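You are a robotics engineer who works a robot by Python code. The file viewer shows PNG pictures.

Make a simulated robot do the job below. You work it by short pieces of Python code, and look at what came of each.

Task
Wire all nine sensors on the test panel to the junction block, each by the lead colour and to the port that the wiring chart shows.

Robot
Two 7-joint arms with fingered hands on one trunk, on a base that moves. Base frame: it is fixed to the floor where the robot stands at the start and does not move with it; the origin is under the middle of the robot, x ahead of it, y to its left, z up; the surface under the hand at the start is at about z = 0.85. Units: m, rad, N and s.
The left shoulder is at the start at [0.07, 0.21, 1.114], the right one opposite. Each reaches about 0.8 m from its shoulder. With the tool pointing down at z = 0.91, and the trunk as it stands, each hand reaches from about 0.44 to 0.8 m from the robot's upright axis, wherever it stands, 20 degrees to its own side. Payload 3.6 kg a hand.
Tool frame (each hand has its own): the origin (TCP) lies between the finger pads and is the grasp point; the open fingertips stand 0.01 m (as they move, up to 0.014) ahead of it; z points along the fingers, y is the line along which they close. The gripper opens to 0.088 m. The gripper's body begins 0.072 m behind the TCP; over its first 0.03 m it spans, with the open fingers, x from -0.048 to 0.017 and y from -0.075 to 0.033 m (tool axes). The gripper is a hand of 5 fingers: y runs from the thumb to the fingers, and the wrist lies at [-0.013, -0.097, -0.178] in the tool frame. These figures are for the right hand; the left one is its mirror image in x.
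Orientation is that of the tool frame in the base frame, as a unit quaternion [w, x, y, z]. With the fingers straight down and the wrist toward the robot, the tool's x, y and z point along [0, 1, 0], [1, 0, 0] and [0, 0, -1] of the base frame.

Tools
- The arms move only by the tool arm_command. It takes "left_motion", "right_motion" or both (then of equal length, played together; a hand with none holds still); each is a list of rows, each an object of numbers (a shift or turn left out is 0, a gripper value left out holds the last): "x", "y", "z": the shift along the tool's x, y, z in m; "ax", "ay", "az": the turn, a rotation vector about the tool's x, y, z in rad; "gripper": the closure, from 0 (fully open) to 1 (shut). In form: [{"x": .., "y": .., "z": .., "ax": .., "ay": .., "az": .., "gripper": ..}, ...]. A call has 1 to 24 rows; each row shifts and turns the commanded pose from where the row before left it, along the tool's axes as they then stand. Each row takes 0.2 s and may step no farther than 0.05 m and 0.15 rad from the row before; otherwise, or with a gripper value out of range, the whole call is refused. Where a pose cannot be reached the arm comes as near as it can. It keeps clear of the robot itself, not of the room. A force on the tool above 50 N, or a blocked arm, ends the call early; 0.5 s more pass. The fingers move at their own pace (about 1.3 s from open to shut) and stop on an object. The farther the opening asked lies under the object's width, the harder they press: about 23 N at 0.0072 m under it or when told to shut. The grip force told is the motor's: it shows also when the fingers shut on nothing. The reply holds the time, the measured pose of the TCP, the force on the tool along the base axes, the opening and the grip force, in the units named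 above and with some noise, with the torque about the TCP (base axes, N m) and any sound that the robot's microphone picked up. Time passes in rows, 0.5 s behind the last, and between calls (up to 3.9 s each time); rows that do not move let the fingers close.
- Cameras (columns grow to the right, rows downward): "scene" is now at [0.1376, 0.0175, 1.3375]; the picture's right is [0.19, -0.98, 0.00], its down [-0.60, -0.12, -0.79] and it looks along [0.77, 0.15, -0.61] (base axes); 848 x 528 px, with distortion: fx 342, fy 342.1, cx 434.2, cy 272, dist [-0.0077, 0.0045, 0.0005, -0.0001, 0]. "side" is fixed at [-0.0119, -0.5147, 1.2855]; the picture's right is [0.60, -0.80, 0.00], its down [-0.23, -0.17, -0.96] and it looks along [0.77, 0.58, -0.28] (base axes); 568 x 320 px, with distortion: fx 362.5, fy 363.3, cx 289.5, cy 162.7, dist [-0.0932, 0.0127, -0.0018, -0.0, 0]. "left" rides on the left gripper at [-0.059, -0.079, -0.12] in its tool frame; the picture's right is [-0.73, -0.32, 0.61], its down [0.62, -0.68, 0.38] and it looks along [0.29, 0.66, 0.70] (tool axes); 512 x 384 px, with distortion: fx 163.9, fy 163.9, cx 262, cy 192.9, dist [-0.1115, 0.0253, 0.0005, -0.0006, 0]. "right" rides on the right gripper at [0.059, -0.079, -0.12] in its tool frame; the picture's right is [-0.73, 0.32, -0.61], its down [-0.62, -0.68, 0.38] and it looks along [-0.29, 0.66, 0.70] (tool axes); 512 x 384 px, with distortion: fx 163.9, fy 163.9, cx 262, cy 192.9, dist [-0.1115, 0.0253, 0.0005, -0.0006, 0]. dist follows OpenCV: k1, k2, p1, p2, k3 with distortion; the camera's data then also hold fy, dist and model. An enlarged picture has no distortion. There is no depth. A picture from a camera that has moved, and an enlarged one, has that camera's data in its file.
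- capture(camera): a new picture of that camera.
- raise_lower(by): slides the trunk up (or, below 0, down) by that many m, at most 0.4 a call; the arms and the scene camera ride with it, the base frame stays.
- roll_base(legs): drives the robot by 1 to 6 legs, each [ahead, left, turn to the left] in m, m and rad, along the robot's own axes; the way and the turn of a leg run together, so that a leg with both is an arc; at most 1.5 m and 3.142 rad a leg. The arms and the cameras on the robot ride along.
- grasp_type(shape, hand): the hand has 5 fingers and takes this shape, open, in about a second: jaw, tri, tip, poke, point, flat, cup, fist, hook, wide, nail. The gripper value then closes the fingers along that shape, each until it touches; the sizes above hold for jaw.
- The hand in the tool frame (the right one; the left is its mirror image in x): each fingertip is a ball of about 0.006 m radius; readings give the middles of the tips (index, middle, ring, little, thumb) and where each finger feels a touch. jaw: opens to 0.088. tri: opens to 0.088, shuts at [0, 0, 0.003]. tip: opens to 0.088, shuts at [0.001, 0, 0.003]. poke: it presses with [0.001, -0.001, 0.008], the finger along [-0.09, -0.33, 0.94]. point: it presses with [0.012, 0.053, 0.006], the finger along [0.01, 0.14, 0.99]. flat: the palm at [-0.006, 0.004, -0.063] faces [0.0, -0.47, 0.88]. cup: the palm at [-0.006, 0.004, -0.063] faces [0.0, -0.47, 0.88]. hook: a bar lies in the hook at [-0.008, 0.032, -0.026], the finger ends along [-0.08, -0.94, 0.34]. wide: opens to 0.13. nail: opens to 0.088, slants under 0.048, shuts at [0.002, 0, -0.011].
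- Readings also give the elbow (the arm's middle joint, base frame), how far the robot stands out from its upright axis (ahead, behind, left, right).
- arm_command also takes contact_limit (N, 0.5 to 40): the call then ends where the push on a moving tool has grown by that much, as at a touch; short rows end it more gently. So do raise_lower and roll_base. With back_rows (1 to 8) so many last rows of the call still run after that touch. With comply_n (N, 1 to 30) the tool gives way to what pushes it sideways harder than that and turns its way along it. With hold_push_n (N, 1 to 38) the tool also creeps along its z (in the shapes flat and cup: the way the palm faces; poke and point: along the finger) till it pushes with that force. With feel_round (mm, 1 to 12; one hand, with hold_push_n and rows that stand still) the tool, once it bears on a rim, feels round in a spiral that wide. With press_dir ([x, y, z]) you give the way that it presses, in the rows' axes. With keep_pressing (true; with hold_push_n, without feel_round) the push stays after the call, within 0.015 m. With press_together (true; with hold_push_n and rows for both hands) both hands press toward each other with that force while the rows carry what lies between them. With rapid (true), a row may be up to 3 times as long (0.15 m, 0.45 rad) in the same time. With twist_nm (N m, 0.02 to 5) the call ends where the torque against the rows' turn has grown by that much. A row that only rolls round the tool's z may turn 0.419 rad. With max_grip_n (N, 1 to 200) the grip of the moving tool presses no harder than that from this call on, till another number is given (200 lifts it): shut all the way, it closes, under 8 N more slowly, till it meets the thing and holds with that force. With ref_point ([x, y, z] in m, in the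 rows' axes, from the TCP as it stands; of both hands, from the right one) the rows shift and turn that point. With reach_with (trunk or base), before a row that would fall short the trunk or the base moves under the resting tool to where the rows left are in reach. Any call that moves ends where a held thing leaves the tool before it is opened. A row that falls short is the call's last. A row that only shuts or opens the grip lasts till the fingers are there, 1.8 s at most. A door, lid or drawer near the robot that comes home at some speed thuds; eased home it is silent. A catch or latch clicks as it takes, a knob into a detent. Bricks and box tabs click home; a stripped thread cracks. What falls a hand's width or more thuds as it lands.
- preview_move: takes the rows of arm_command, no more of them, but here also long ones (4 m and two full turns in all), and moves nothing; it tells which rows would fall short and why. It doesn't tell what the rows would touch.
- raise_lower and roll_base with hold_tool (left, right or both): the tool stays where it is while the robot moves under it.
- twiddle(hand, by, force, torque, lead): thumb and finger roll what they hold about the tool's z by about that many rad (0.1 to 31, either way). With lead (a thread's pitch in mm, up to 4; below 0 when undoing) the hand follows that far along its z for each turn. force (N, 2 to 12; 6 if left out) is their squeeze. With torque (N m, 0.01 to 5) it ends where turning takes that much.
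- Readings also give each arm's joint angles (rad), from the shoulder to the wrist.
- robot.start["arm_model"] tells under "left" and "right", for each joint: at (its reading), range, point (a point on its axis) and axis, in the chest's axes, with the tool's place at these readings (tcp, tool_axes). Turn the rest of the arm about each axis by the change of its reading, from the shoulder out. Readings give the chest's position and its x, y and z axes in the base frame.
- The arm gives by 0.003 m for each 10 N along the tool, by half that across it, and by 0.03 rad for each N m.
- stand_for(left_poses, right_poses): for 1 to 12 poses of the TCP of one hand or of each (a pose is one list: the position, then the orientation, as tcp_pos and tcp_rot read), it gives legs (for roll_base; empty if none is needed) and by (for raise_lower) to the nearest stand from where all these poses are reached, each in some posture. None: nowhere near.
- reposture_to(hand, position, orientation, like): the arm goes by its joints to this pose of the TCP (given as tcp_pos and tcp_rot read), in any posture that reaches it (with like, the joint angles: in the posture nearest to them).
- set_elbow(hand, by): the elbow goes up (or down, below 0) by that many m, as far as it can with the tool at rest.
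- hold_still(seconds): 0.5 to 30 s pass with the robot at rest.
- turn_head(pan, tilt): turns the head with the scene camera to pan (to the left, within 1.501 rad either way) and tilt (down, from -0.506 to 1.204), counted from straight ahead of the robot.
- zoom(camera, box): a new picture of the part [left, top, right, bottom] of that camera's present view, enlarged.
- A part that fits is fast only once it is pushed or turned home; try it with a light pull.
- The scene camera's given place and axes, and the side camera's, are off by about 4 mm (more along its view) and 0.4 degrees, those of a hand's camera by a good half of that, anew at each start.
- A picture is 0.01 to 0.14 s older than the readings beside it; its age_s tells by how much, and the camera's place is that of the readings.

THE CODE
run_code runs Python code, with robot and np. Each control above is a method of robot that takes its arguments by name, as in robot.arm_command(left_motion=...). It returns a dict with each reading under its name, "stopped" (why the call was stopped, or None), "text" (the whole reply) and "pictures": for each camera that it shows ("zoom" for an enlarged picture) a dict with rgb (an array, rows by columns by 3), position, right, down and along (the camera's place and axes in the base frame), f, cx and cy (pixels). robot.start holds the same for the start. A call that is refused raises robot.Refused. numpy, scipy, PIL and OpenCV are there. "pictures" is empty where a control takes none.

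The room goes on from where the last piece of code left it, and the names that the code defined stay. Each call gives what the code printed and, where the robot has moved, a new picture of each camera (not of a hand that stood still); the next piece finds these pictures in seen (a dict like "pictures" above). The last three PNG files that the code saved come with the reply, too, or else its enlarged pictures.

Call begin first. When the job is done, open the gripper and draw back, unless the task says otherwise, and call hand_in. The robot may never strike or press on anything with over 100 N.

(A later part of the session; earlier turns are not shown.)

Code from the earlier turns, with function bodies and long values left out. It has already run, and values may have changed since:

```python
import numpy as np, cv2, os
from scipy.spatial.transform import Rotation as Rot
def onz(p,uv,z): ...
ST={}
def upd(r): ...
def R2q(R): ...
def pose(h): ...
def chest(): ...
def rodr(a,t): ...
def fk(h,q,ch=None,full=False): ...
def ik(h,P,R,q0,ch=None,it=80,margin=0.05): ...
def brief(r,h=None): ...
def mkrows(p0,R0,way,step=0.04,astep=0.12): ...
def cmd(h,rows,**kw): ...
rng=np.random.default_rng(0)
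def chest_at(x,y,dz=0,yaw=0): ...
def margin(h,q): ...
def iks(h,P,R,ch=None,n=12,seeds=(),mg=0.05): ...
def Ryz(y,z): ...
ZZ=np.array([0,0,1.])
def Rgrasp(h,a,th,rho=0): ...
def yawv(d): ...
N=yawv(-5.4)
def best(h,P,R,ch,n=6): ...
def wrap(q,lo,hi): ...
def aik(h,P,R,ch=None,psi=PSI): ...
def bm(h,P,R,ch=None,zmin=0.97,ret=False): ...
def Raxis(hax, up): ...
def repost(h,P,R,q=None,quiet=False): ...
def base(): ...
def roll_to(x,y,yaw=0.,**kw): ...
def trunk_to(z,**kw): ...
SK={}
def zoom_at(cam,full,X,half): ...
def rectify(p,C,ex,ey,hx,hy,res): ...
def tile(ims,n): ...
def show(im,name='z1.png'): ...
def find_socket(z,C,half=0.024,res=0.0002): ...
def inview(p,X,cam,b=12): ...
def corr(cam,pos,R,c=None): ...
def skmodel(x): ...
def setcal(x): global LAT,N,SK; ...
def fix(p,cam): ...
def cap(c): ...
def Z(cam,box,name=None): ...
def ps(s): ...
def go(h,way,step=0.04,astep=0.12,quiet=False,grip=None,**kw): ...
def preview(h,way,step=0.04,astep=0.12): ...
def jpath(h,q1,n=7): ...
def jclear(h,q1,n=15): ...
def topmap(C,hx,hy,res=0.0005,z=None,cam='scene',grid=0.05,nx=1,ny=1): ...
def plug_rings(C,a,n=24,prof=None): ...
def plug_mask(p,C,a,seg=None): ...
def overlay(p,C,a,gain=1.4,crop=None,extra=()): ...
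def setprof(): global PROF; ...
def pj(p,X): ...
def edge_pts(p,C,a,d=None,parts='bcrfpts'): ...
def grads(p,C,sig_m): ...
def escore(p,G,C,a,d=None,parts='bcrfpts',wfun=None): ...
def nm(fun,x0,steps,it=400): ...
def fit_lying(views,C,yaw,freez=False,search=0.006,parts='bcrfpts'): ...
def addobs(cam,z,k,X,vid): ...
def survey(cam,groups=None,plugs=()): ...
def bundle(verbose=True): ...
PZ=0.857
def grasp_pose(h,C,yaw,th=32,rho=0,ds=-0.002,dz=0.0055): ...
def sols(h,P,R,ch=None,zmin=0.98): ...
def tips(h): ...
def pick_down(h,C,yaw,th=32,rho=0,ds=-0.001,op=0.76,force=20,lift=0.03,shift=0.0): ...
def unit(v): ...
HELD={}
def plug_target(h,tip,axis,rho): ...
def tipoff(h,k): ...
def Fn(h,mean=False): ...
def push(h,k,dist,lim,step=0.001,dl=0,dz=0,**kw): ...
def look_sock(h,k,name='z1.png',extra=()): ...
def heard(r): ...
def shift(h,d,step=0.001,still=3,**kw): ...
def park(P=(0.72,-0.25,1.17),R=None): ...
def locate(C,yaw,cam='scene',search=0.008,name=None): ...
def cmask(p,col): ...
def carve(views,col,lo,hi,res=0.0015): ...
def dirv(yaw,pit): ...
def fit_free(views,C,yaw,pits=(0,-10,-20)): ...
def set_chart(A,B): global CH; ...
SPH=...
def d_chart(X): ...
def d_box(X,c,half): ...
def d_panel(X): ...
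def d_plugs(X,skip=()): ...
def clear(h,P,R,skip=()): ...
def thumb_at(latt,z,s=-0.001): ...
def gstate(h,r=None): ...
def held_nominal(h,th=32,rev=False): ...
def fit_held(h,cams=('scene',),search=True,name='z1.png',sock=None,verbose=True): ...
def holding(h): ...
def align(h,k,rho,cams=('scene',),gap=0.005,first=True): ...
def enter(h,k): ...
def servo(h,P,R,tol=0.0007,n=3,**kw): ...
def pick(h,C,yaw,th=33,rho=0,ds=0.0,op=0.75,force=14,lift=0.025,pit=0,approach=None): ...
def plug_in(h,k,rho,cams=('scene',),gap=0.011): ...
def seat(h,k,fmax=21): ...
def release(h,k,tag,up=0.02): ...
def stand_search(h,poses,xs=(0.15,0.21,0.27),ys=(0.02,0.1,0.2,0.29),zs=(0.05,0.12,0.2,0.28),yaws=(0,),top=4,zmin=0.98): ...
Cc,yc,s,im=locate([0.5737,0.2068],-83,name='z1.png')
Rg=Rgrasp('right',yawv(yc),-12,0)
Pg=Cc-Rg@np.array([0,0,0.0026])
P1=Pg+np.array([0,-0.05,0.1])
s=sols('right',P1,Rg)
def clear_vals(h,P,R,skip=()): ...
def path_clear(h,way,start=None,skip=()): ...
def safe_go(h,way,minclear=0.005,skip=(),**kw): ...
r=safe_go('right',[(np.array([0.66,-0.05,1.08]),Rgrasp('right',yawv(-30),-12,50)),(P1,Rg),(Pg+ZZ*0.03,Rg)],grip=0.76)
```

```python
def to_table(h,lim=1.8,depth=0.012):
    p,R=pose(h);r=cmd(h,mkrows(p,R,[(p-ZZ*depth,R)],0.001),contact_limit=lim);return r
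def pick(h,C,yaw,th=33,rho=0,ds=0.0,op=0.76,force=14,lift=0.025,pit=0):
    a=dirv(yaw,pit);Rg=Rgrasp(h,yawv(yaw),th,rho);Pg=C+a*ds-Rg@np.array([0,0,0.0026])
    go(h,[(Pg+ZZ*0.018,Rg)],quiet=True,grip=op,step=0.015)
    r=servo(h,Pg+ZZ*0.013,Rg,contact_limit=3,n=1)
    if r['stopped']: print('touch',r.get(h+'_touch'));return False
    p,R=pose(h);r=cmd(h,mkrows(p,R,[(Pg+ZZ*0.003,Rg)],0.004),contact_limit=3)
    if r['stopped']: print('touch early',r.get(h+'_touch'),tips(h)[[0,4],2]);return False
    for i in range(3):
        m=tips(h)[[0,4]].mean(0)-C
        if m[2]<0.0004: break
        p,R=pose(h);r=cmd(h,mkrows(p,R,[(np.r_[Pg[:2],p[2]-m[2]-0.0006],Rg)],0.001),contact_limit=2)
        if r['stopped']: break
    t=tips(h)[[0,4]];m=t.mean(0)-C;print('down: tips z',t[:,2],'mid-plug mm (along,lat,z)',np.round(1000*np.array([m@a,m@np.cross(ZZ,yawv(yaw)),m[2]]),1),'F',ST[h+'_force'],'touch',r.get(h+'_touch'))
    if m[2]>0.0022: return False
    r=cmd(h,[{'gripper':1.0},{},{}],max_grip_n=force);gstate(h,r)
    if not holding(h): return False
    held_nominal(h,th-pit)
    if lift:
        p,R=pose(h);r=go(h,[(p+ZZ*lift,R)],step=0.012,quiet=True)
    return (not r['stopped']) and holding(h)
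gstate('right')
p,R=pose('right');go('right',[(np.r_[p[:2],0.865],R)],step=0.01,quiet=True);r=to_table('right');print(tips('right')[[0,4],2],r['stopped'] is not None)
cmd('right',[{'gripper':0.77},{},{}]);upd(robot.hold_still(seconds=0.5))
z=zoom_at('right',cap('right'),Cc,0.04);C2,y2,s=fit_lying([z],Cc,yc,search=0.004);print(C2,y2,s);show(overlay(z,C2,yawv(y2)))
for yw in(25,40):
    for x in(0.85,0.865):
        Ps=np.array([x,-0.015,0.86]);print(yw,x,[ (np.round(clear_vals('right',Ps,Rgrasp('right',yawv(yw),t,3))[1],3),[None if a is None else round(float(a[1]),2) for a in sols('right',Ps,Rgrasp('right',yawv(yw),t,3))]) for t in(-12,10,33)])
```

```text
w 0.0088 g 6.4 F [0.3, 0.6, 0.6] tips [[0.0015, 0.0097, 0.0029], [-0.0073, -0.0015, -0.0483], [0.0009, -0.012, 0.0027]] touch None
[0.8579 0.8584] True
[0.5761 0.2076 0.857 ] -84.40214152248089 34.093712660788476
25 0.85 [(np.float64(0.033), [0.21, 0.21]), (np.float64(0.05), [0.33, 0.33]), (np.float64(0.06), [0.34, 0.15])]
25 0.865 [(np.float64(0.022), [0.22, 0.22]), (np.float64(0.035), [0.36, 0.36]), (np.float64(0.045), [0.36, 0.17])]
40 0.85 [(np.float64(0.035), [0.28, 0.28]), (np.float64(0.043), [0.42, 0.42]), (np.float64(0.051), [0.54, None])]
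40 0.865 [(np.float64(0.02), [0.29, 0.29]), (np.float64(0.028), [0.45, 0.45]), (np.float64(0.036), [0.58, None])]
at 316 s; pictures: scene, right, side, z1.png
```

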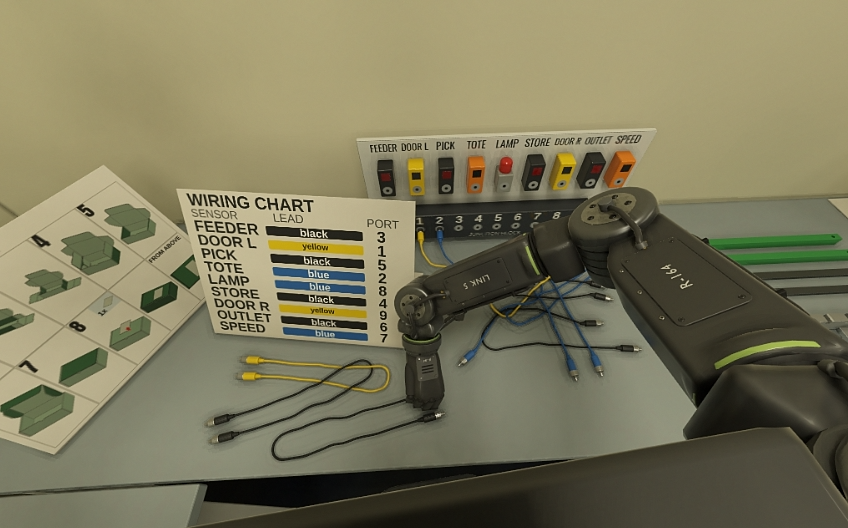

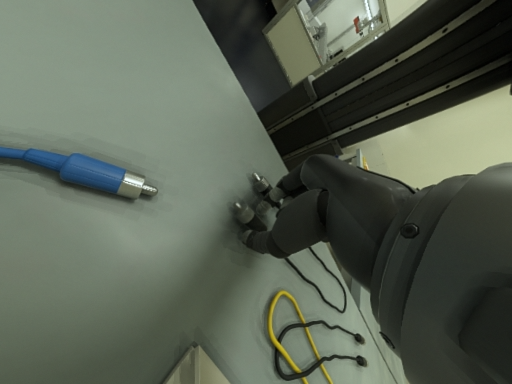

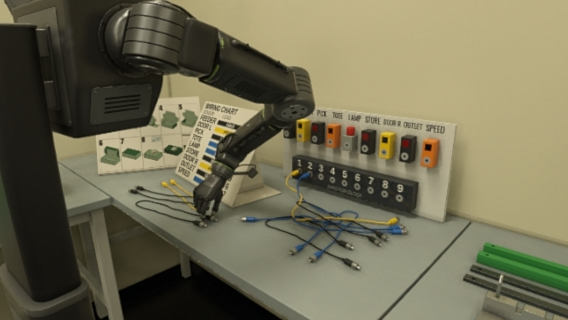

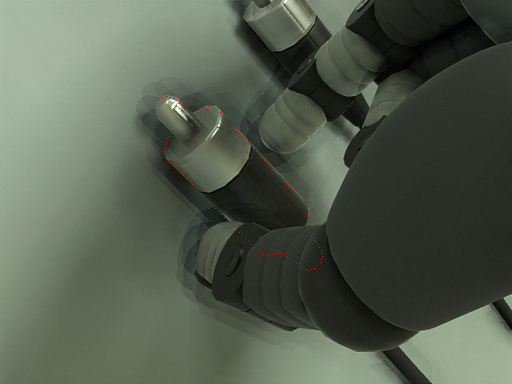

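```python
p,R=pose('right');Pg=C2-R@np.array([0,0,0.0026])
cmd('right',mkrows(p,R,[(np.r_[Pg[:2],p[2]-0.001],R)],0.001));print(tips('right')[[0,4],2],ST['right_force'])
r=cmd('right',[{'gripper':1.0},{},{}],max_grip_n=14);gstate('right',r);held_nominal('right',-12)
if ST['right_gripper_force']>9:
    p,R=pose('right')
    Rs=Rgrasp('right',yawv(20),-12,3);Ps=np.array([0.857,-0.015,0.86])
    way=[(p+ZZ*0.025,R),(np.array([0.60,0.10,0.90]),Rgrasp('right',yawv(-70),-12,10)),(np.array([0.76,-0.01,0.91]),Rgrasp('right',yawv(-10),-12,20)),(Ps+ZZ*0.03,Rs),(Ps+ZZ*0.012,Rs)]
    r=safe_go('right',way,step=0.025,astep=0.12,minclear=0.003);gstate('right',r)
    o=fit_held('right',cams=('side',))
```

```text
[0.8558 0.8582] [0.2, -0.7, 3.0]
w 0.0066 g 13.4 F [-1.1, 1.1, 4.7] tips [[-0.0006, 0.0103, 0.0036], [-0.0069, -0.0028, -0.0426], [0.0002, -0.0102, 0.0017]] touch [[0.0012, 0.0086, 0.007], None, [0.0001, -0.0053, 0.0023]]
t=323.6 stopped=None
 right pos [ 0.8589 -0.0149  0.8715] F [0.7, -0.1, 0.0] T [0.03, 0.01, 0.01] w 0.0074 g 5.8 q [ 1.34  0.16 -2.26  0.75 -1.73  1.28 -1.2 ] elb [ 0.63 -0.02  1.22]
 EX: right joints allow a turn about the tool's z of: [0.175, -1.396]
  err 0.0020 m 0.003 rad
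w 0.0074 g 5.8 F [0.7, -0.1, 0.0] tips [[0.0009, 0.0098, 0.0038], [-0.0075, -0.0021, -0.0493], [0.0005, -0.0119, 0.0035]] touch [[0.0007, 0.0062, 0.004], None, [0.0002, -0.0071, 0.0032]]
held c [0.003  0.     0.0044] tilt -15.5 side 1.8 scores [26.1, 28.1] w 0.0073 g 6.4 F [-0.   0.1  0. ]
at 324 s; pictures: scene, right, side, z1.png
```

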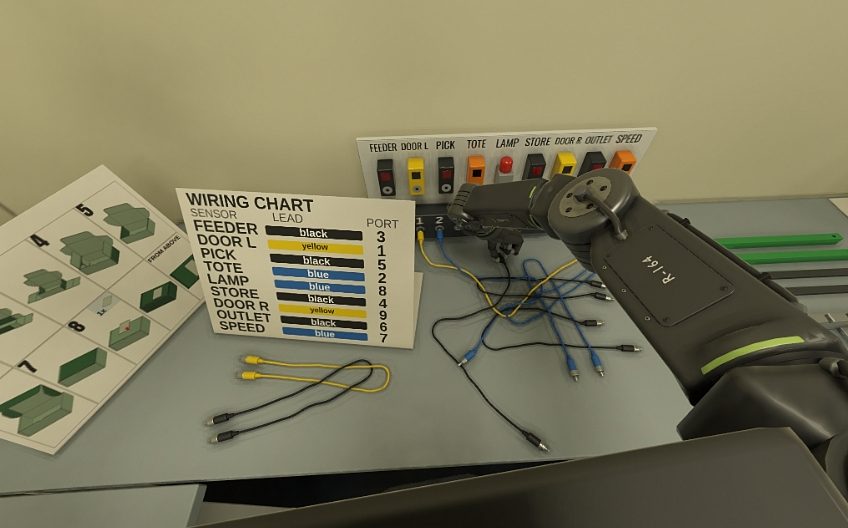

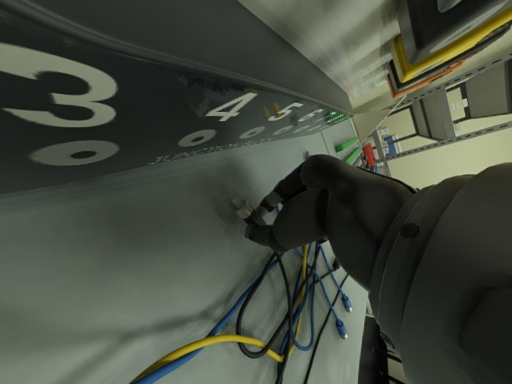

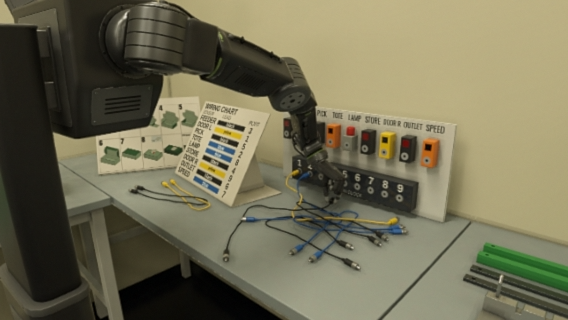

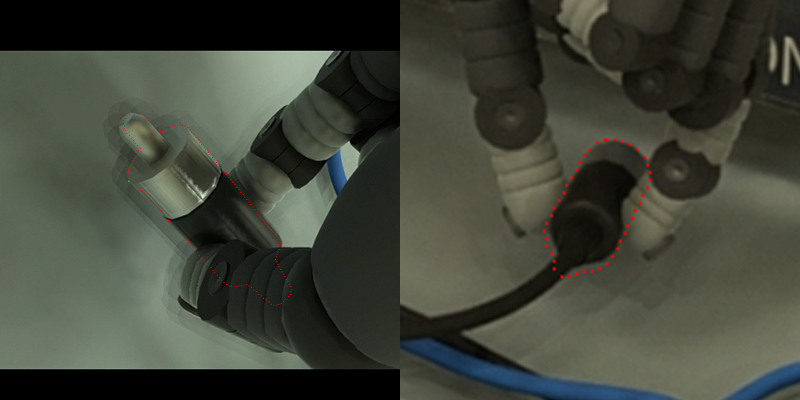

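```python
r=to_table('right',depth=0.016);print(tips('right')[[0,4],2],r['stopped'] is not None)
p,R=pose('right');Cw=p+R@HELD['right'][0];Cw[2]=PZ
cmd('right',[{'gripper':0.74},{},{}])
Rg=Rgrasp('right',yawv(12),30,5)
go('right',[(p+ZZ*0.02,R),(Cw+ZZ*0.035-yawv(10)*0.015,Rg)],quiet=True,step=0.015);upd(robot.hold_still(seconds=0.5))
zr=zoom_at('right',cap('right'),Cw,0.045);zsd=zoom_at('side',cap('side'),Cw,0.05)
C5,y5,p5,s=fit_free([zr,zsd],Cw,10,pits=(0,-10));print(C5,y5,p5,s)
show(tile([overlay(v,C5,dirv(y5,p5),crop=0.05) for v in(zr,zsd)],2))
```

```text
[0.8574 0.8587] True
[ 0.864  -0.0128  0.8576] 3.71863821109666 -2.885592943554402 73.8344953548974
at 332 s; pictures: scene, right, side, z1.png
```

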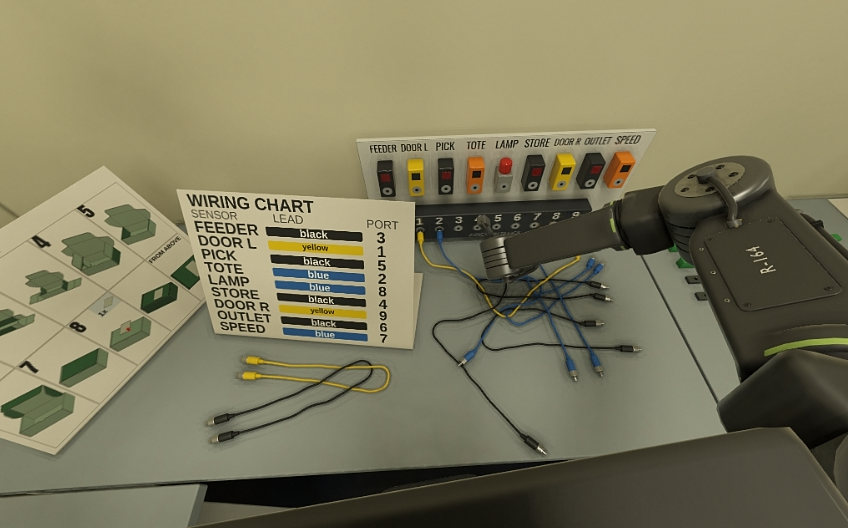

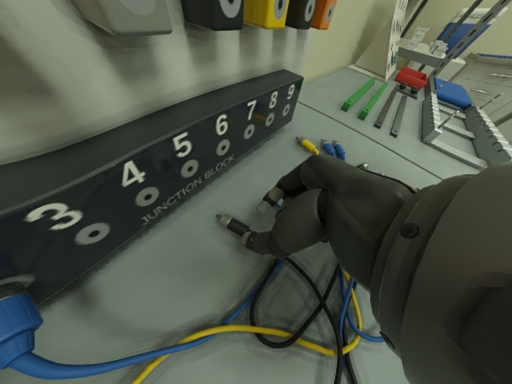

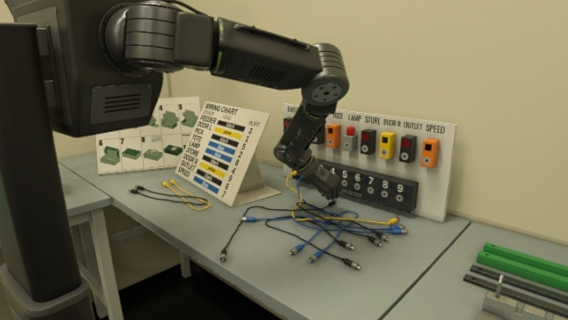

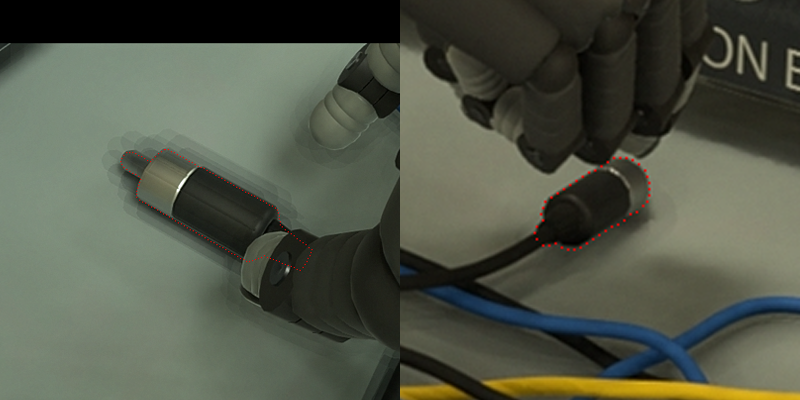

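```python
def deliver(h,k,rho=60,via=(),cams=('scene',)):
    P2,R2=plug_target(h,SK[k]-N*0.013,N,rho)
    r=safe_go(h,list(via)+[(P2-N*0.012,R2),(P2,R2)],step=0.025,astep=0.13,quiet=True,minclear=0.002)
    if not(r and r['ok']): return False
    ok=plug_in(h,k,rho,cams);print('entered',ok)
    if ok: ok=seat(h,k);print('snap',ok)
    if not ok: look_sock(h,k,'z2.png')
    return ok
if pick('right',C5,y5,30,2,pit=p5):
    if deliver('right','3'): show(release('right','3','KA'),'z2.png')
```

```text
down: tips z [0.8559 0.8576] mid-plug mm (along,lat,z) [ 2.3  0.8 -0.9] F [-0.1, -0.7, 1.7] touch [[-0.0052, 0.0177, 0.01], None, None, None, None]
w 0.0086 g 6.4 F [-0.7, 0.1, -0.6] tips [[0.001, 0.0095, 0.0036], [-0.007, -0.0031, -0.047], [-0.0003, -0.011, 0.0026]] touch [[-0.0003, 0.0069, 0.0038], None, [-0.0005, -0.0075, 0.0017]]
held c [-0.0006  0.0002  0.0012] tilt 32.1 side -4.4 scores [37.7, 22.8] w 0.0087 g 6.2 F [-0.2 -0.3 -0.2]
   tip-socket mm: along -13.4 lat -0.3 z 4.3; axis lat 1.4 up 4.1 deg; socket seen right(-0.2,0.2) scene(-0.1,-0.2)
chart 0.129(3) panel 0.012(0) plugs 0.049(10) table 0.028(9)
  aimed [-4.1 -0.5 -0.2]
push: tip [ 0.0045 -0.0007 -0.0006] F [-1.4  1.1  1.4] w 0.0095 stopped in row 7 (right hand): the force on the tool changed by as much as was asked; the commanded pose now lies on the row's line, as far along as the tool got
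entered True
  seat [ 6.2 -0.1 -0.3] [-5.2  0.1  0.4] w 0.008 g 21.0 [] 
  seat [ 7.9  0.1 -1.2] [-9.1 -0.2  0.8] w 0.0079 g 21.1 [] 
  seat [ 8.8 -1.1 -1.5] [-13.7   0.1   0.8] w 0.0079 g 21.1 [] 
  seat [13.2 -0.2  0.1] [-12.3   0.4   1.1] w 0.008 g 20.8 ['heard: snap'] 
snap True
pull test [(np.float64(12.1), -8.6, []), (np.float64(11.5), -3.5, []), (np.float64(9.7), -1.0, []), (np.float64(9.6), 1.7, []), (np.float64(8.0), 4.9, [])]
at 361 s; pictures: scene, right, side, z1.png, z2.png
```

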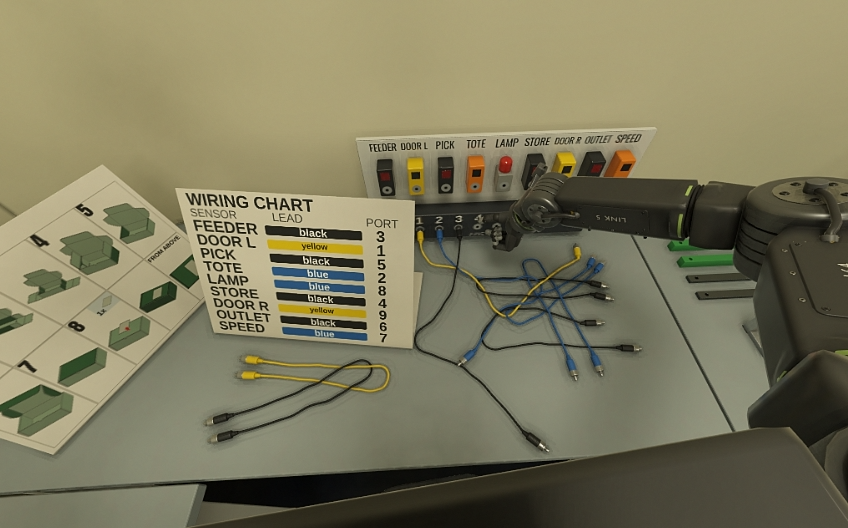

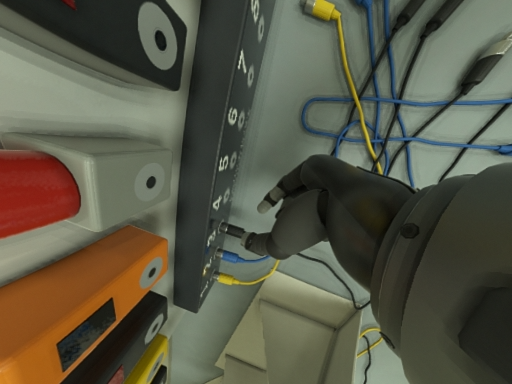

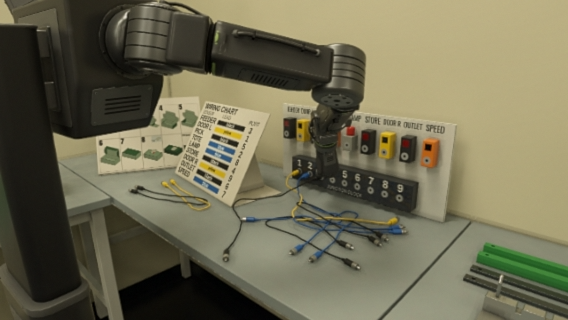

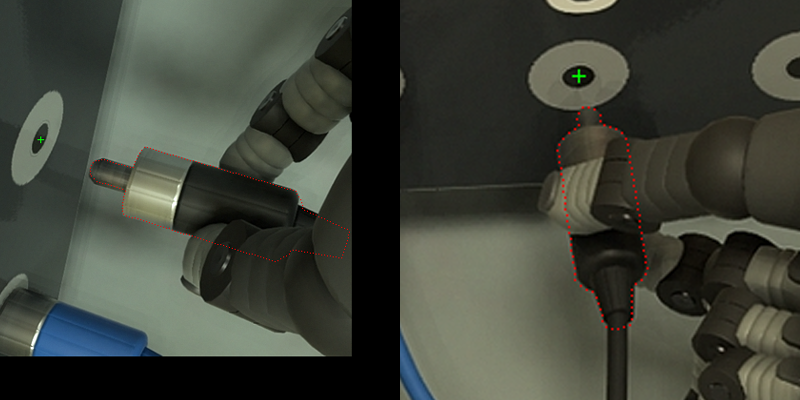

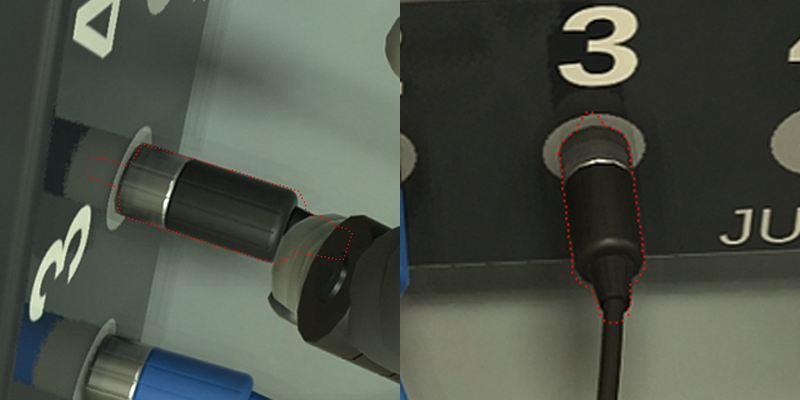

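```python
park();upd(robot.hold_still(seconds=0.5))
f=cap('scene');c0=onz(f,(535,442),PZ);print(c0,onz(f,(546,450),PZ))
Cc,yc,s,im=locate(c0[:2],-140,name='z1.png')
for th in(10,20,33):
    for rho in(55,70,85,100):
        R=Rgrasp('right',N,th,rho);Pa=SK['FEEDER']-N*0.021;Pb=SK['FEEDER']-N*0.055
        print(th,rho,np.round(np.minimum(clear_vals('right',Pa,R),clear_vals('right',Pb,R))[:3],3),[[None if a is None else round(float(a[1]),2) for a in sols('right',Pa,R,chest_at(0.267,by,dz))] for by,dz in((0.22,0.19),(0.15,0.15))])
for th in(10,20,30):
    print(th);stand_search('right',[grasp_pose('right',Cc,yc,th)],xs=(0.2,0.267),ys=(0.1,0.22),zs=(0.12,0.2,0.28),top=2)
```

```text
[0.4661 0.0249 0.857 ] [0.4513 0.0103 0.857 ]
plug scene [0.4715 0.0289] yaw -137.1 score 41
10 55 [0.008 0.01  0.093] [[0.47, 0.47], [0.3, 0.3]]
10 70 [0.017 0.01  0.084] [[0.61, 0.61], [0.48, 0.48]]
10 85 [ 0.032 -0.004  0.077] [[0.59, 0.59], [0.57, 0.57]]
10 100 [ 0.046 -0.007  0.069] [[0.46, 0.46], [0.51, 0.51]]
20 55 [-0.007  0.013  0.092] [[0.31, 0.57], [0.3, 0.41]]
20 70 [0.001 0.013 0.084] [[0.45, 0.71], [0.37, 0.55]]
20 85 [0.018 0.013 0.077] [[0.68, 0.78], [0.57, 0.64]]
20 100 [ 0.031 -0.004  0.071] [[0.73, 0.73], [0.66, 0.67]]
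33 55 [-0.02   0.013  0.09 ] [[0.11, 0.58], [0.06, 0.43]]
33 70 [-0.018  0.013  0.084] [[0.23, 0.73], [0.16, 0.57]]
33 85 [-0.001  0.013  0.078] [[0.37, 0.82], [0.21, 0.66]]
33 100 [0.011 0.013 0.075] [[0.59, 0.84], [0.47, 0.7]]
10
   (np.float64(0.6), (0.267, 0.1, 0.28, 0), [(array([ 0.9,  0.5, -2. ,  1.7,  1.6, -0.8, -1.3]), 90)])
   (np.float64(0.57), (0.267, 0.22, 0.28, 0), [(array([ 0.9,  0.8, -2. ,  1.7,  1.7, -0.8, -1.6]), 110)])
20
   (np.float64(0.48), (0.267, 0.22, 0.28, 0), [(array([ 0.9,  0.7, -2.1,  1.6,  1.8, -0.9, -1.5]), 110)])
   (np.float64(0.46), (0.267, 0.1, 0.28, 0), [(array([ 0.9,  0.5, -2. ,  1.6,  1.7, -1. , -1.2]), 90)])
30
   (np.float64(0.42), (0.267, 0.1, 0.28, 0), [(array([ 1. ,  0.3, -2.1,  1.4,  2. , -1. , -1.3]), 100)])
   (np.float64(0.4), (0.267, 0.1, 0.2, 0), [(array([ 1.1,  0.4, -2.1,  1.7,  2. , -1. , -1.1]), 100)])
at 366 s; pictures: scene, right, side, z1.png
```

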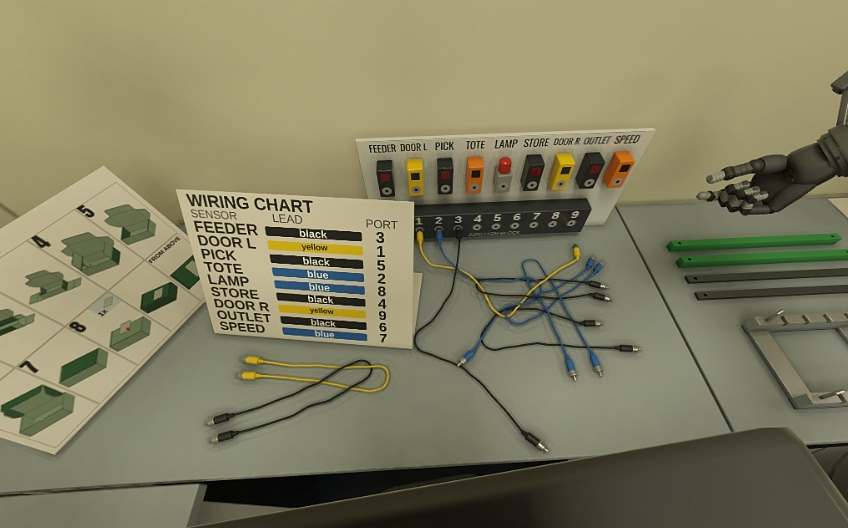

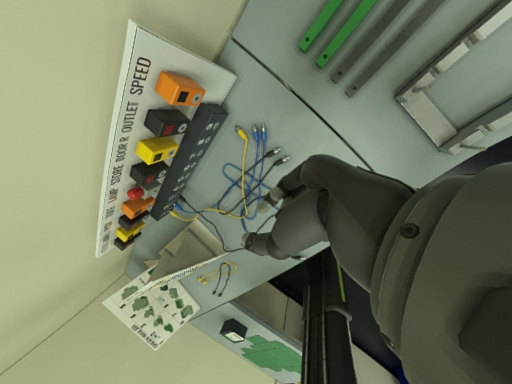

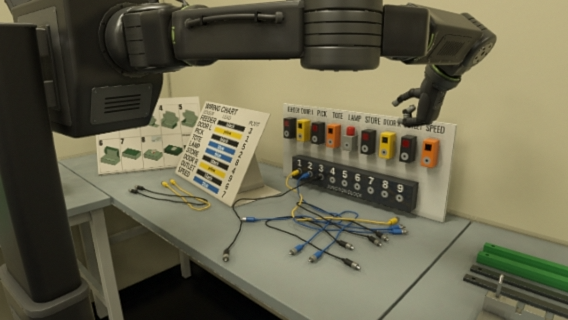

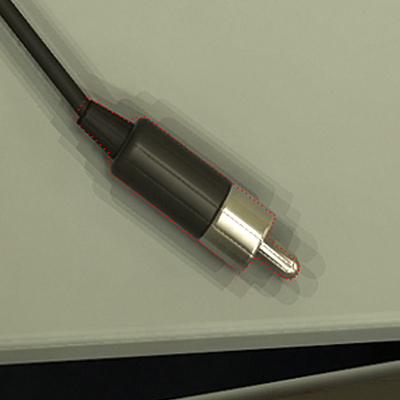

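```python
trunk_to(1.34)
Rg=Rgrasp('right',yawv(yc),20,0);Pg=Cc-Rg@np.array([0,0,0.0026]);print(ps(sols('right',Pg,Rg)))
way=[(np.array([0.64,-0.08,1.08]),Rgrasp('right',yawv(-55),0,50)),(Pg+np.array([0.03,0,0.1]),Rgrasp('right',yawv(-120),0,10)),(Pg+ZZ*0.04,Rg)]
print(preview('right',way+[(Pg,Rg)]))
r=safe_go('right',way,grip=0.75)
```

```text
chest [0.2671, 0.2176, 1.3394] None
[ 1.1  0.8 -2.1  1.8  1.8 -1.  -1.4] m0.46 psi110 | [ 1.1  0.8 -2.1  1.8 -1.4  1.   1.8] m0.46 psi110
every row is in reach
right fingertips at the last pose, as now bent (base frame): [[0.459, 0.041, 0.857], [0.489, 0.039, 0.894], [0.502, 0.048, 0.896], [0.511, 0.055, 0.898], [0.483, 0.013, 0.857]]
t=373.5 stopped=None
 right pos [0.472  0.0285 0.9003] F [0.1, -0.1, -0.1] T [0.0, 0.04, -0.04] w 0.0214 g 0.0 q [ 1.    0.94 -1.89  1.98 -1.46  1.12  1.84] elb [ 0.5  -0.22  1.22]
 EX: right joints allow a turn about the tool's z of: [0.873, -2.094]
  err 0.0013 m 0.007 rad
at 374 s; pictures: scene, right, left, side
```

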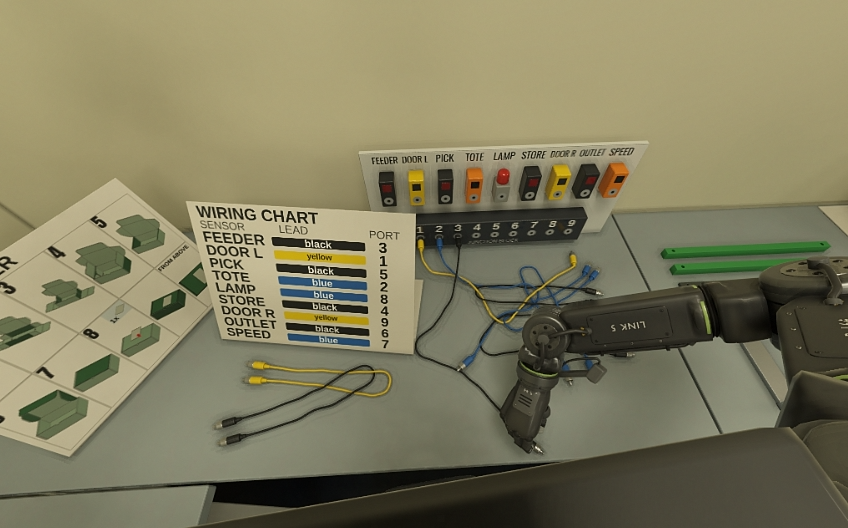

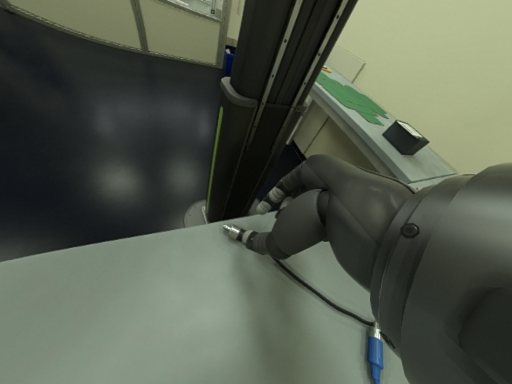

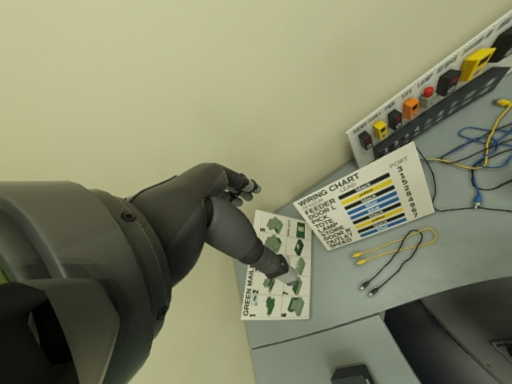

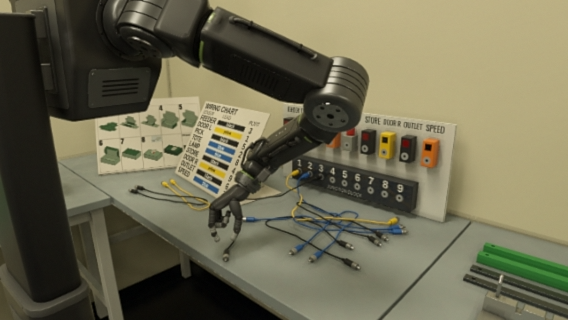

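```python
def regrip(h,f=13):
    if ST[h+'_gripper_force']<f-4:
        r=cmd(h,[{'gripper':1.0},{}],max_grip_n=f+float(rng.uniform(0,0.5)));print('regrip',ST[h+'_width'],ST[h+'_gripper_force'])
if pick('right',Cc,yc,20,0):
    regrip('right');p,R=pose('right')
    P2,R2=plug_target('right',SK['PICK']-N*0.03,N,85)
    way=[(p+np.array([0.04,0,0.08]),Rgrasp('right',yawv(-115),5,15)),(np.array([0.66,0.0,1.02]),Rgrasp('right',yawv(-50),15,55)),(np.array([0.80,0.04,1.03]),R2),(P2,R2)]
    r=safe_go('right',way,step=0.03,astep=0.13)
    if r and r['ok']: o=fit_held('right',sock='PICK')
```

```text
down: tips z [0.8572 0.8589] mid-plug mm (along,lat,z) [0.3 1.1 1.1] F [-0.2, -0.2, 1.6] touch [[-0.0045, 0.0168, 0.0093], None, None, None, None]
w 0.0125 g 6.7 F [-0.2, 0.8, 0.1] tips [[0.0003, 0.0091, 0.0034], [-0.0071, -0.0028, -0.0474], [0.0001, -0.0124, 0.0014]] touch [[0.0018, 0.0051, 0.0029], None, [-0.0005, -0.0082, 0.0013]]
regrip 0.0112 5.9
t=388.1 stopped=None
 right pos [0.8835 0.1068 1.0256] F [0.1, 0.0, 0.1] T [-0.05, 0.0, 0.01] w 0.0102 g 5.5 q [ 1.26  0.74 -1.76  1.35 -0.94  0.46 -1.06] elb [ 0.57 -0.18  1.26]
 EX: right joints allow a turn about the tool's z of: [0.873, -0.349]
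  err 0.0027 m 0.007 rad
held c [-0.0009 -0.0002  0.0024] tilt 7.2 side 1.9 scores [33.4, 17.6] w 0.0102 g 6.3 F [ 0.1 -0.1 -0.5]
   tip-socket mm: along -30.6 lat -8.9 z 0.1; axis lat -13.3 up -0.4 deg; socket seen right(0.1,-1.4) scene(-0.2,-0.2)
at 389 s; pictures: scene, right, side, z1.png
```

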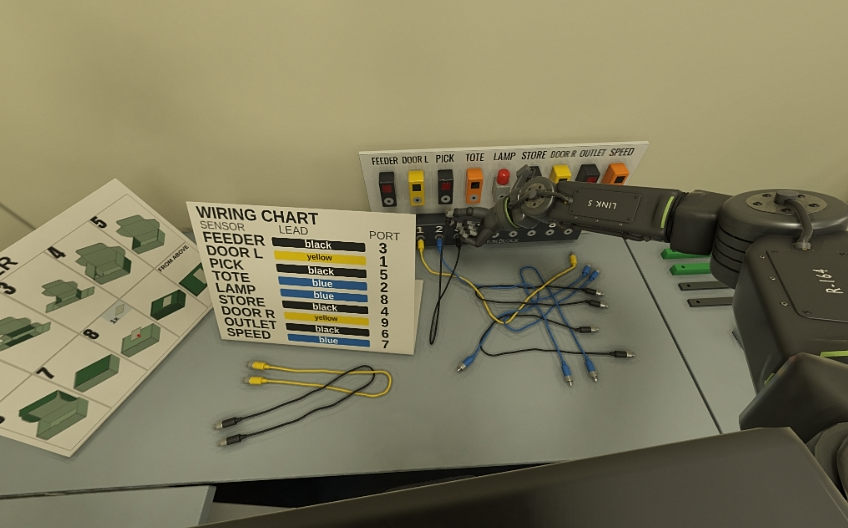

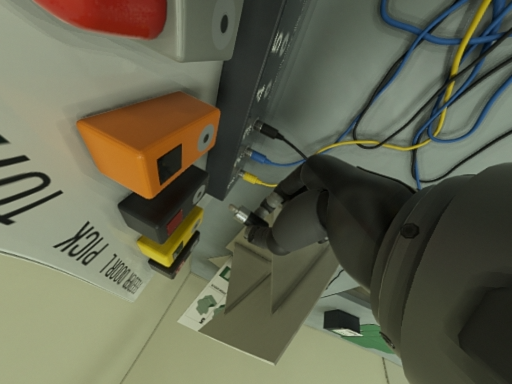

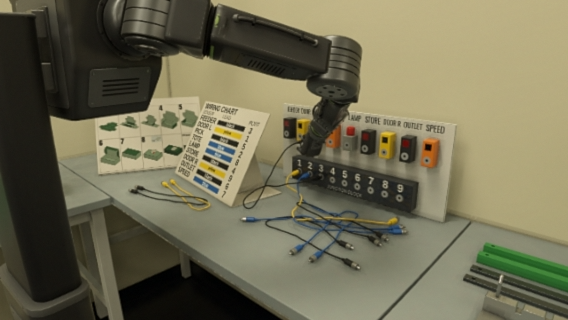

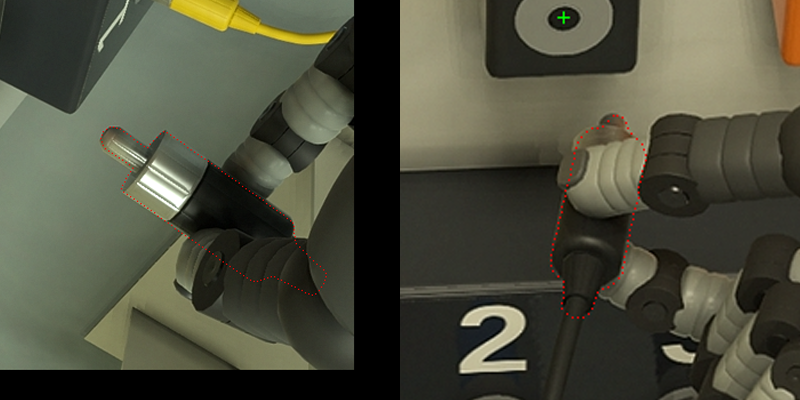

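```python
def best_rho(h,k,rhos=(50,55,60,65,70,75,80,85,90),verbose=True):
    out=[]
    for rho in rhos:
        Pa,R=plug_target(h,SK[k]+N*0.013,N,rho);Pb=Pa-N*0.035
        m=np.array([1 if h=='right' else -1,1,1])
        c=np.min([[min(fn(P+R@(np.array(s)*m))-r for s,r in SPH) for fn in(d_chart,d_panel,d_plugs)] for P in(Pa,Pb)],0);out.append((c.min(),rho,c))
    if verbose: print([(o[1],np.round(o[2],3).tolist()) for o in out])
    return max(out,key=lambda o:o[0])[:2]
cl,rho=best_rho('right','FEEDER');print(cl,rho)
if cl>0.004:
    P1,R1=plug_target('right',SK['DOORL']-N*0.022,N,rho)
    if deliver('right','FEEDER',rho,via=[(P1,R1)]): show(release('right','FEEDER','KA',up=0.0),'z2.png')
```

```text
[(50, [0.012, 0.004, 0.098]), (55, [0.014, 0.004, 0.094]), (60, [0.016, 0.004, 0.09]), (65, [0.019, 0.004, 0.087]), (70, [0.023, 0.003, 0.084]), (75, [0.028, 0.004, 0.081]), (80, [0.033, -0.003, 0.078]), (85, [0.039, -0.01, 0.076]), (90, [0.044, -0.011, 0.074])]
0.004290194474284742 65
held c [-0.0008 -0.0005  0.0024] tilt 2.8 side -2.5 scores [32.1, 6.0] w 0.0107 g 5.8 F [-0.2 -0.5 -0.3]
   tip-socket mm: along -12.8 lat 1.3 z 3.3; axis lat -1.7 up 5.6 deg; socket seen 
chart 0.059(5) panel -0.002(5) plugs 0.087(8) table 0.147(8)
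  aimed [-2.5  0.7 -0. ]
push: tip [ 0.0051  0.0012 -0.0017] F [-5.2 -1.2 -0.8] w 0.0107 
entered True
  seat [ 7.5  1.3 -0.7] [-6.7 -0.8 -0.9] w 0.0099 g 20.5 [] 
  seat [10.3  2.3  1.5] [-8.9 -0.9 -0.9] w 0.0085 g 21.0 [] 
  seat [10.6  2.3  1.2] [-8.9 -0.9 -0.9] w 0.0086 g 21.2 [] 
  seat [10.5  1.9  1.4] [-9.8  0.   0. ] w 0.0092 g 20.6 [] 
  seat [10.5  1.9  1.3] [-9.5  0.1  0.3] w 0.0092 g 21.5 [] 
  seat [ 9.6  0.8 -0.5] [-9.5  0.1  0.3] w 0.0082 g 20.8 [] 
  seat [9.9 1.7 1.2] [-10.1   0.    0.8] w 0.0082 g 21.2 [] 
  seat [9.9 1.7 1.3] [-10.1   0.    0.8] w 0.0082 g 21.1 [] 
  seat [9.9 1.4 1.3] [-10.2   0.4   0.4] w 0.0081 g 20.5 [] 
snap False
at 406 s; pictures: scene, right, side, z1.png, z2.png
```

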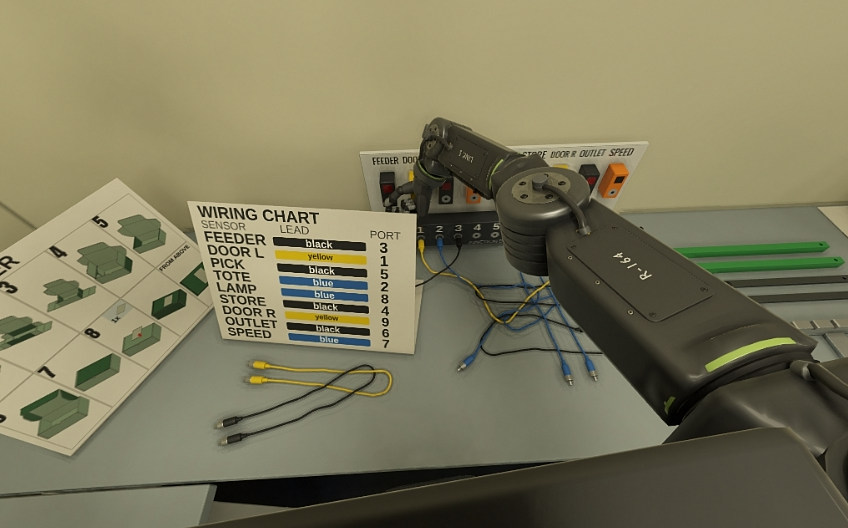

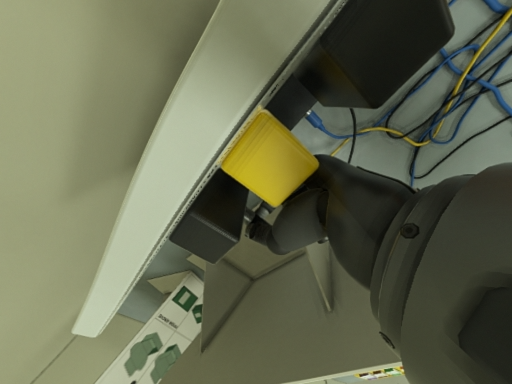

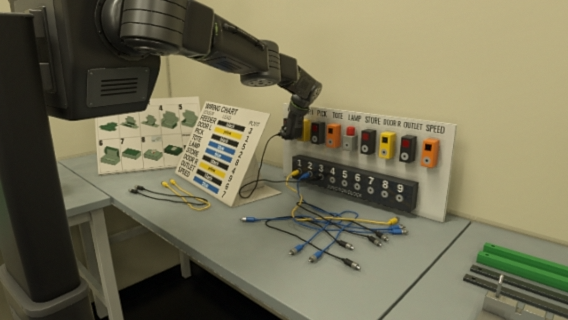

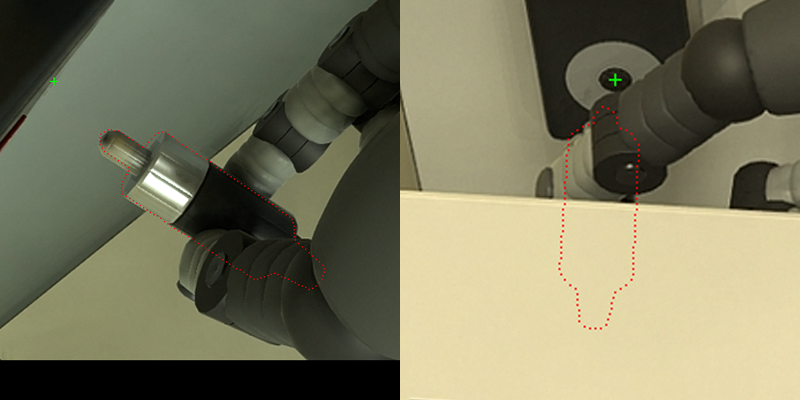

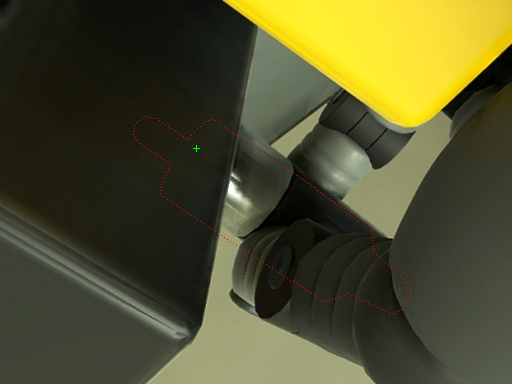

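```python
r=upd(robot.hold_still(seconds=0.5));brief(r,'right');gstate('right',r);print(ST['chest position'])
p,R=pose('right');print(preview('right',[(p+N*0.008,R)]))
for dz in(0.22,0.15,0.1,0.05): print(dz,ps(sols('right',p+N*0.01,R,chest_at(0.267,0.218,dz))))
Z('side',[270,100,330,150],'z1.png')
```

```text
t=406.0 stopped=None
 right pos [0.936  0.2294 1.027 ] F [-11.0, 1.2, -0.2] T [-0.03, -0.02, 0.02] w 0.0083 g 20.9 q [ 1.34 -0.06 -1.8   0.24 -0.91  1.13 -1.29] elb [0.63 0.05 1.26]
w 0.0083 g 20.9 F [-11.0, 1.2, -0.2] tips [[0.0004, 0.0077, 0.0038], [-0.0074, -0.002, -0.0487], [0.0005, -0.0104, 0.002]] touch [[0.0007, 0.0067, 0.0034], None, [0.0007, -0.0074, 0.0019]]
[0.2645, 0.2201, 1.3401]
right hand would fall short: row 1 (row 1: the arm is stretched; short by 0.011 m and 0.0 rad; the last pose is in reach with the trunk moved by -0.05 m; with reach_with the robot looks for a place from which the rows are in reach)
right fingertips at the last pose, as now bent (base frame): [[0.949, 0.226, 1.018], [0.935, 0.185, 1.049], [0.92, 0.182, 1.054], [0.91, 0.179, 1.056], [0.951, 0.232, 1.035]]
0.22 none | none
0.15 [ 1.4  0.  -1.6  0.4  2.  -1.2  2. ] m0.17 psi90 | [ 1.4  0.  -1.6  0.4 -1.1  1.2 -1.1] m0.17 psi90
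0.1 [ 1.7  0.  -2.2  0.5  2.6 -1.2  2. ] m0.24 psi125 | [ 1.7  0.  -2.3  0.5 -0.4  1.2 -1.2] m0.26 psi130
0.05 [ 1.8  0.  -2.2  0.5  2.6 -1.2  2. ] m0.17 psi125 | [ 1.8  0.  -2.3  0.5 -0.3  1.2 -1.2] m0.19 psi135
at 406 s; pictures: scene, side, z1.png
```

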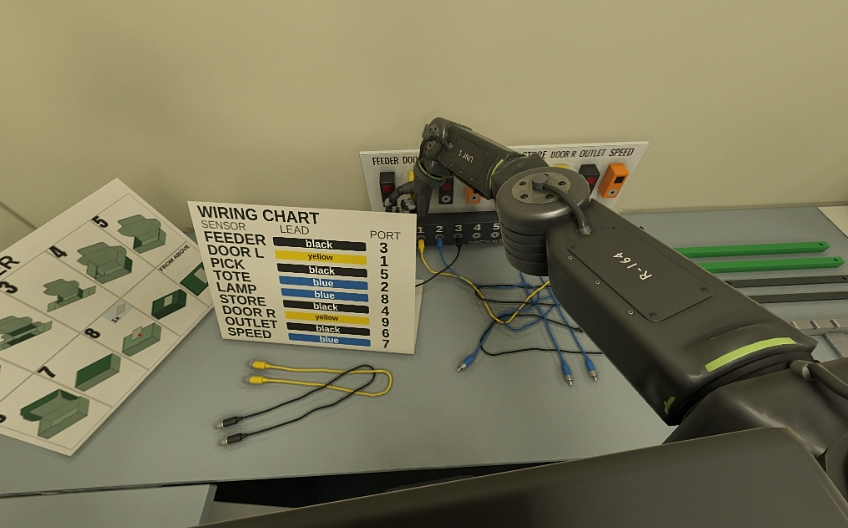

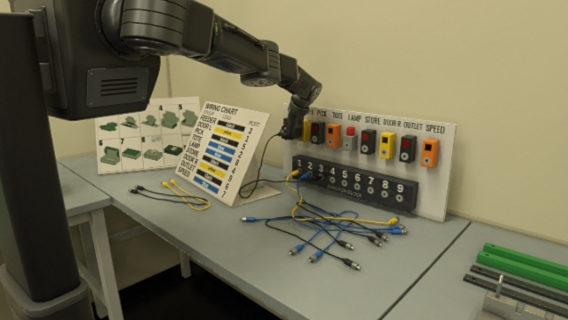

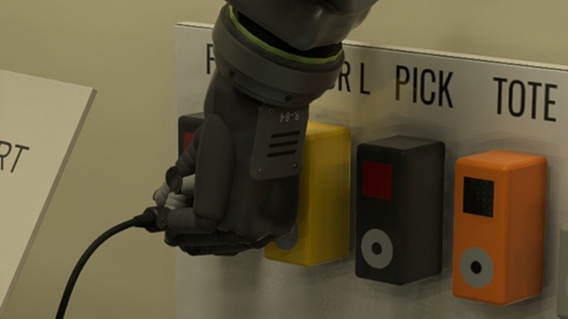

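```python
r=shift('right',-N*0.002,still=2);print(np.round(tipoff('right','FEEDER')*1000,1),Fn('right',True))
if Fn('right',True)[0]<-5: r=shift('right',-N*0.0012,still=2);print(np.round(tipoff('right','FEEDER')*1000,1),Fn('right',True))
p,R=pose('right');ft=np.array(ST['right_fingertips']);pm=(ft[0]+ft[4])/2
R2=R@rodr([0,1,0],np.radians(14));P2=p+R@pm-R2@pm
print(clear('right',P2,R2),ps(sols('right',P2+N*0.012,R2)))
cmd('right',[{'gripper':1.0},{}],max_grip_n=6)
r=cmd('right',mkrows(p,R,[(P2,R2)],0.002,0.03)+[{},{}]);gstate('right',r);print(Fn('right',True),r['stopped'],ST['right_joint angles'])
c,a=HELD['right'];p,R=pose('right');HELD['right']=(c,R.T@N)
o=fit_held('right',cams=('side',),sock='FEEDER')
```

```text
[10.   1.7  1.2] [-10.1  -0.7   0.9]
[10.1  1.7  1.2] [-9.8 -0.2  0.2]
chart 0.034(4) panel 0.016(8) plugs 0.089(9) table 0.147(9) [ 1.3  0.2 -1.5  0.7  1.7 -0.9  2.4] m0.48 psi85 | [ 1.3  0.2 -1.5  0.7 -1.5  0.9 -0.7] m0.48 psi85
w 0.0124 g 3.2 F [0.2, -0.7, -0.6] tips [[0.0008, 0.0101, 0.0023], [-0.007, -0.003, -0.0457], [0.0005, -0.0128, 0.002]] touch [[0.001, 0.0068, 0.0022], None, [0.0012, -0.0088, 0.0022]]
[-0.4  0.3 -1.4] None [1.471, 0.194, -1.998, 0.899, -1.093, 0.703, -0.693]
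held c [-0.006  -0.0007  0.0005] tilt 17.1 side 0.0 scores [27.8, 6.9] w 0.0123 g 3.2 F [ 0.  -0.4 -1.3]
   tip-socket mm: along 6.3 lat 0.2 z -0.1; axis lat -0.9 up -2.7 deg; socket seen
at 412 s; pictures: scene, right, side, z1.png
```

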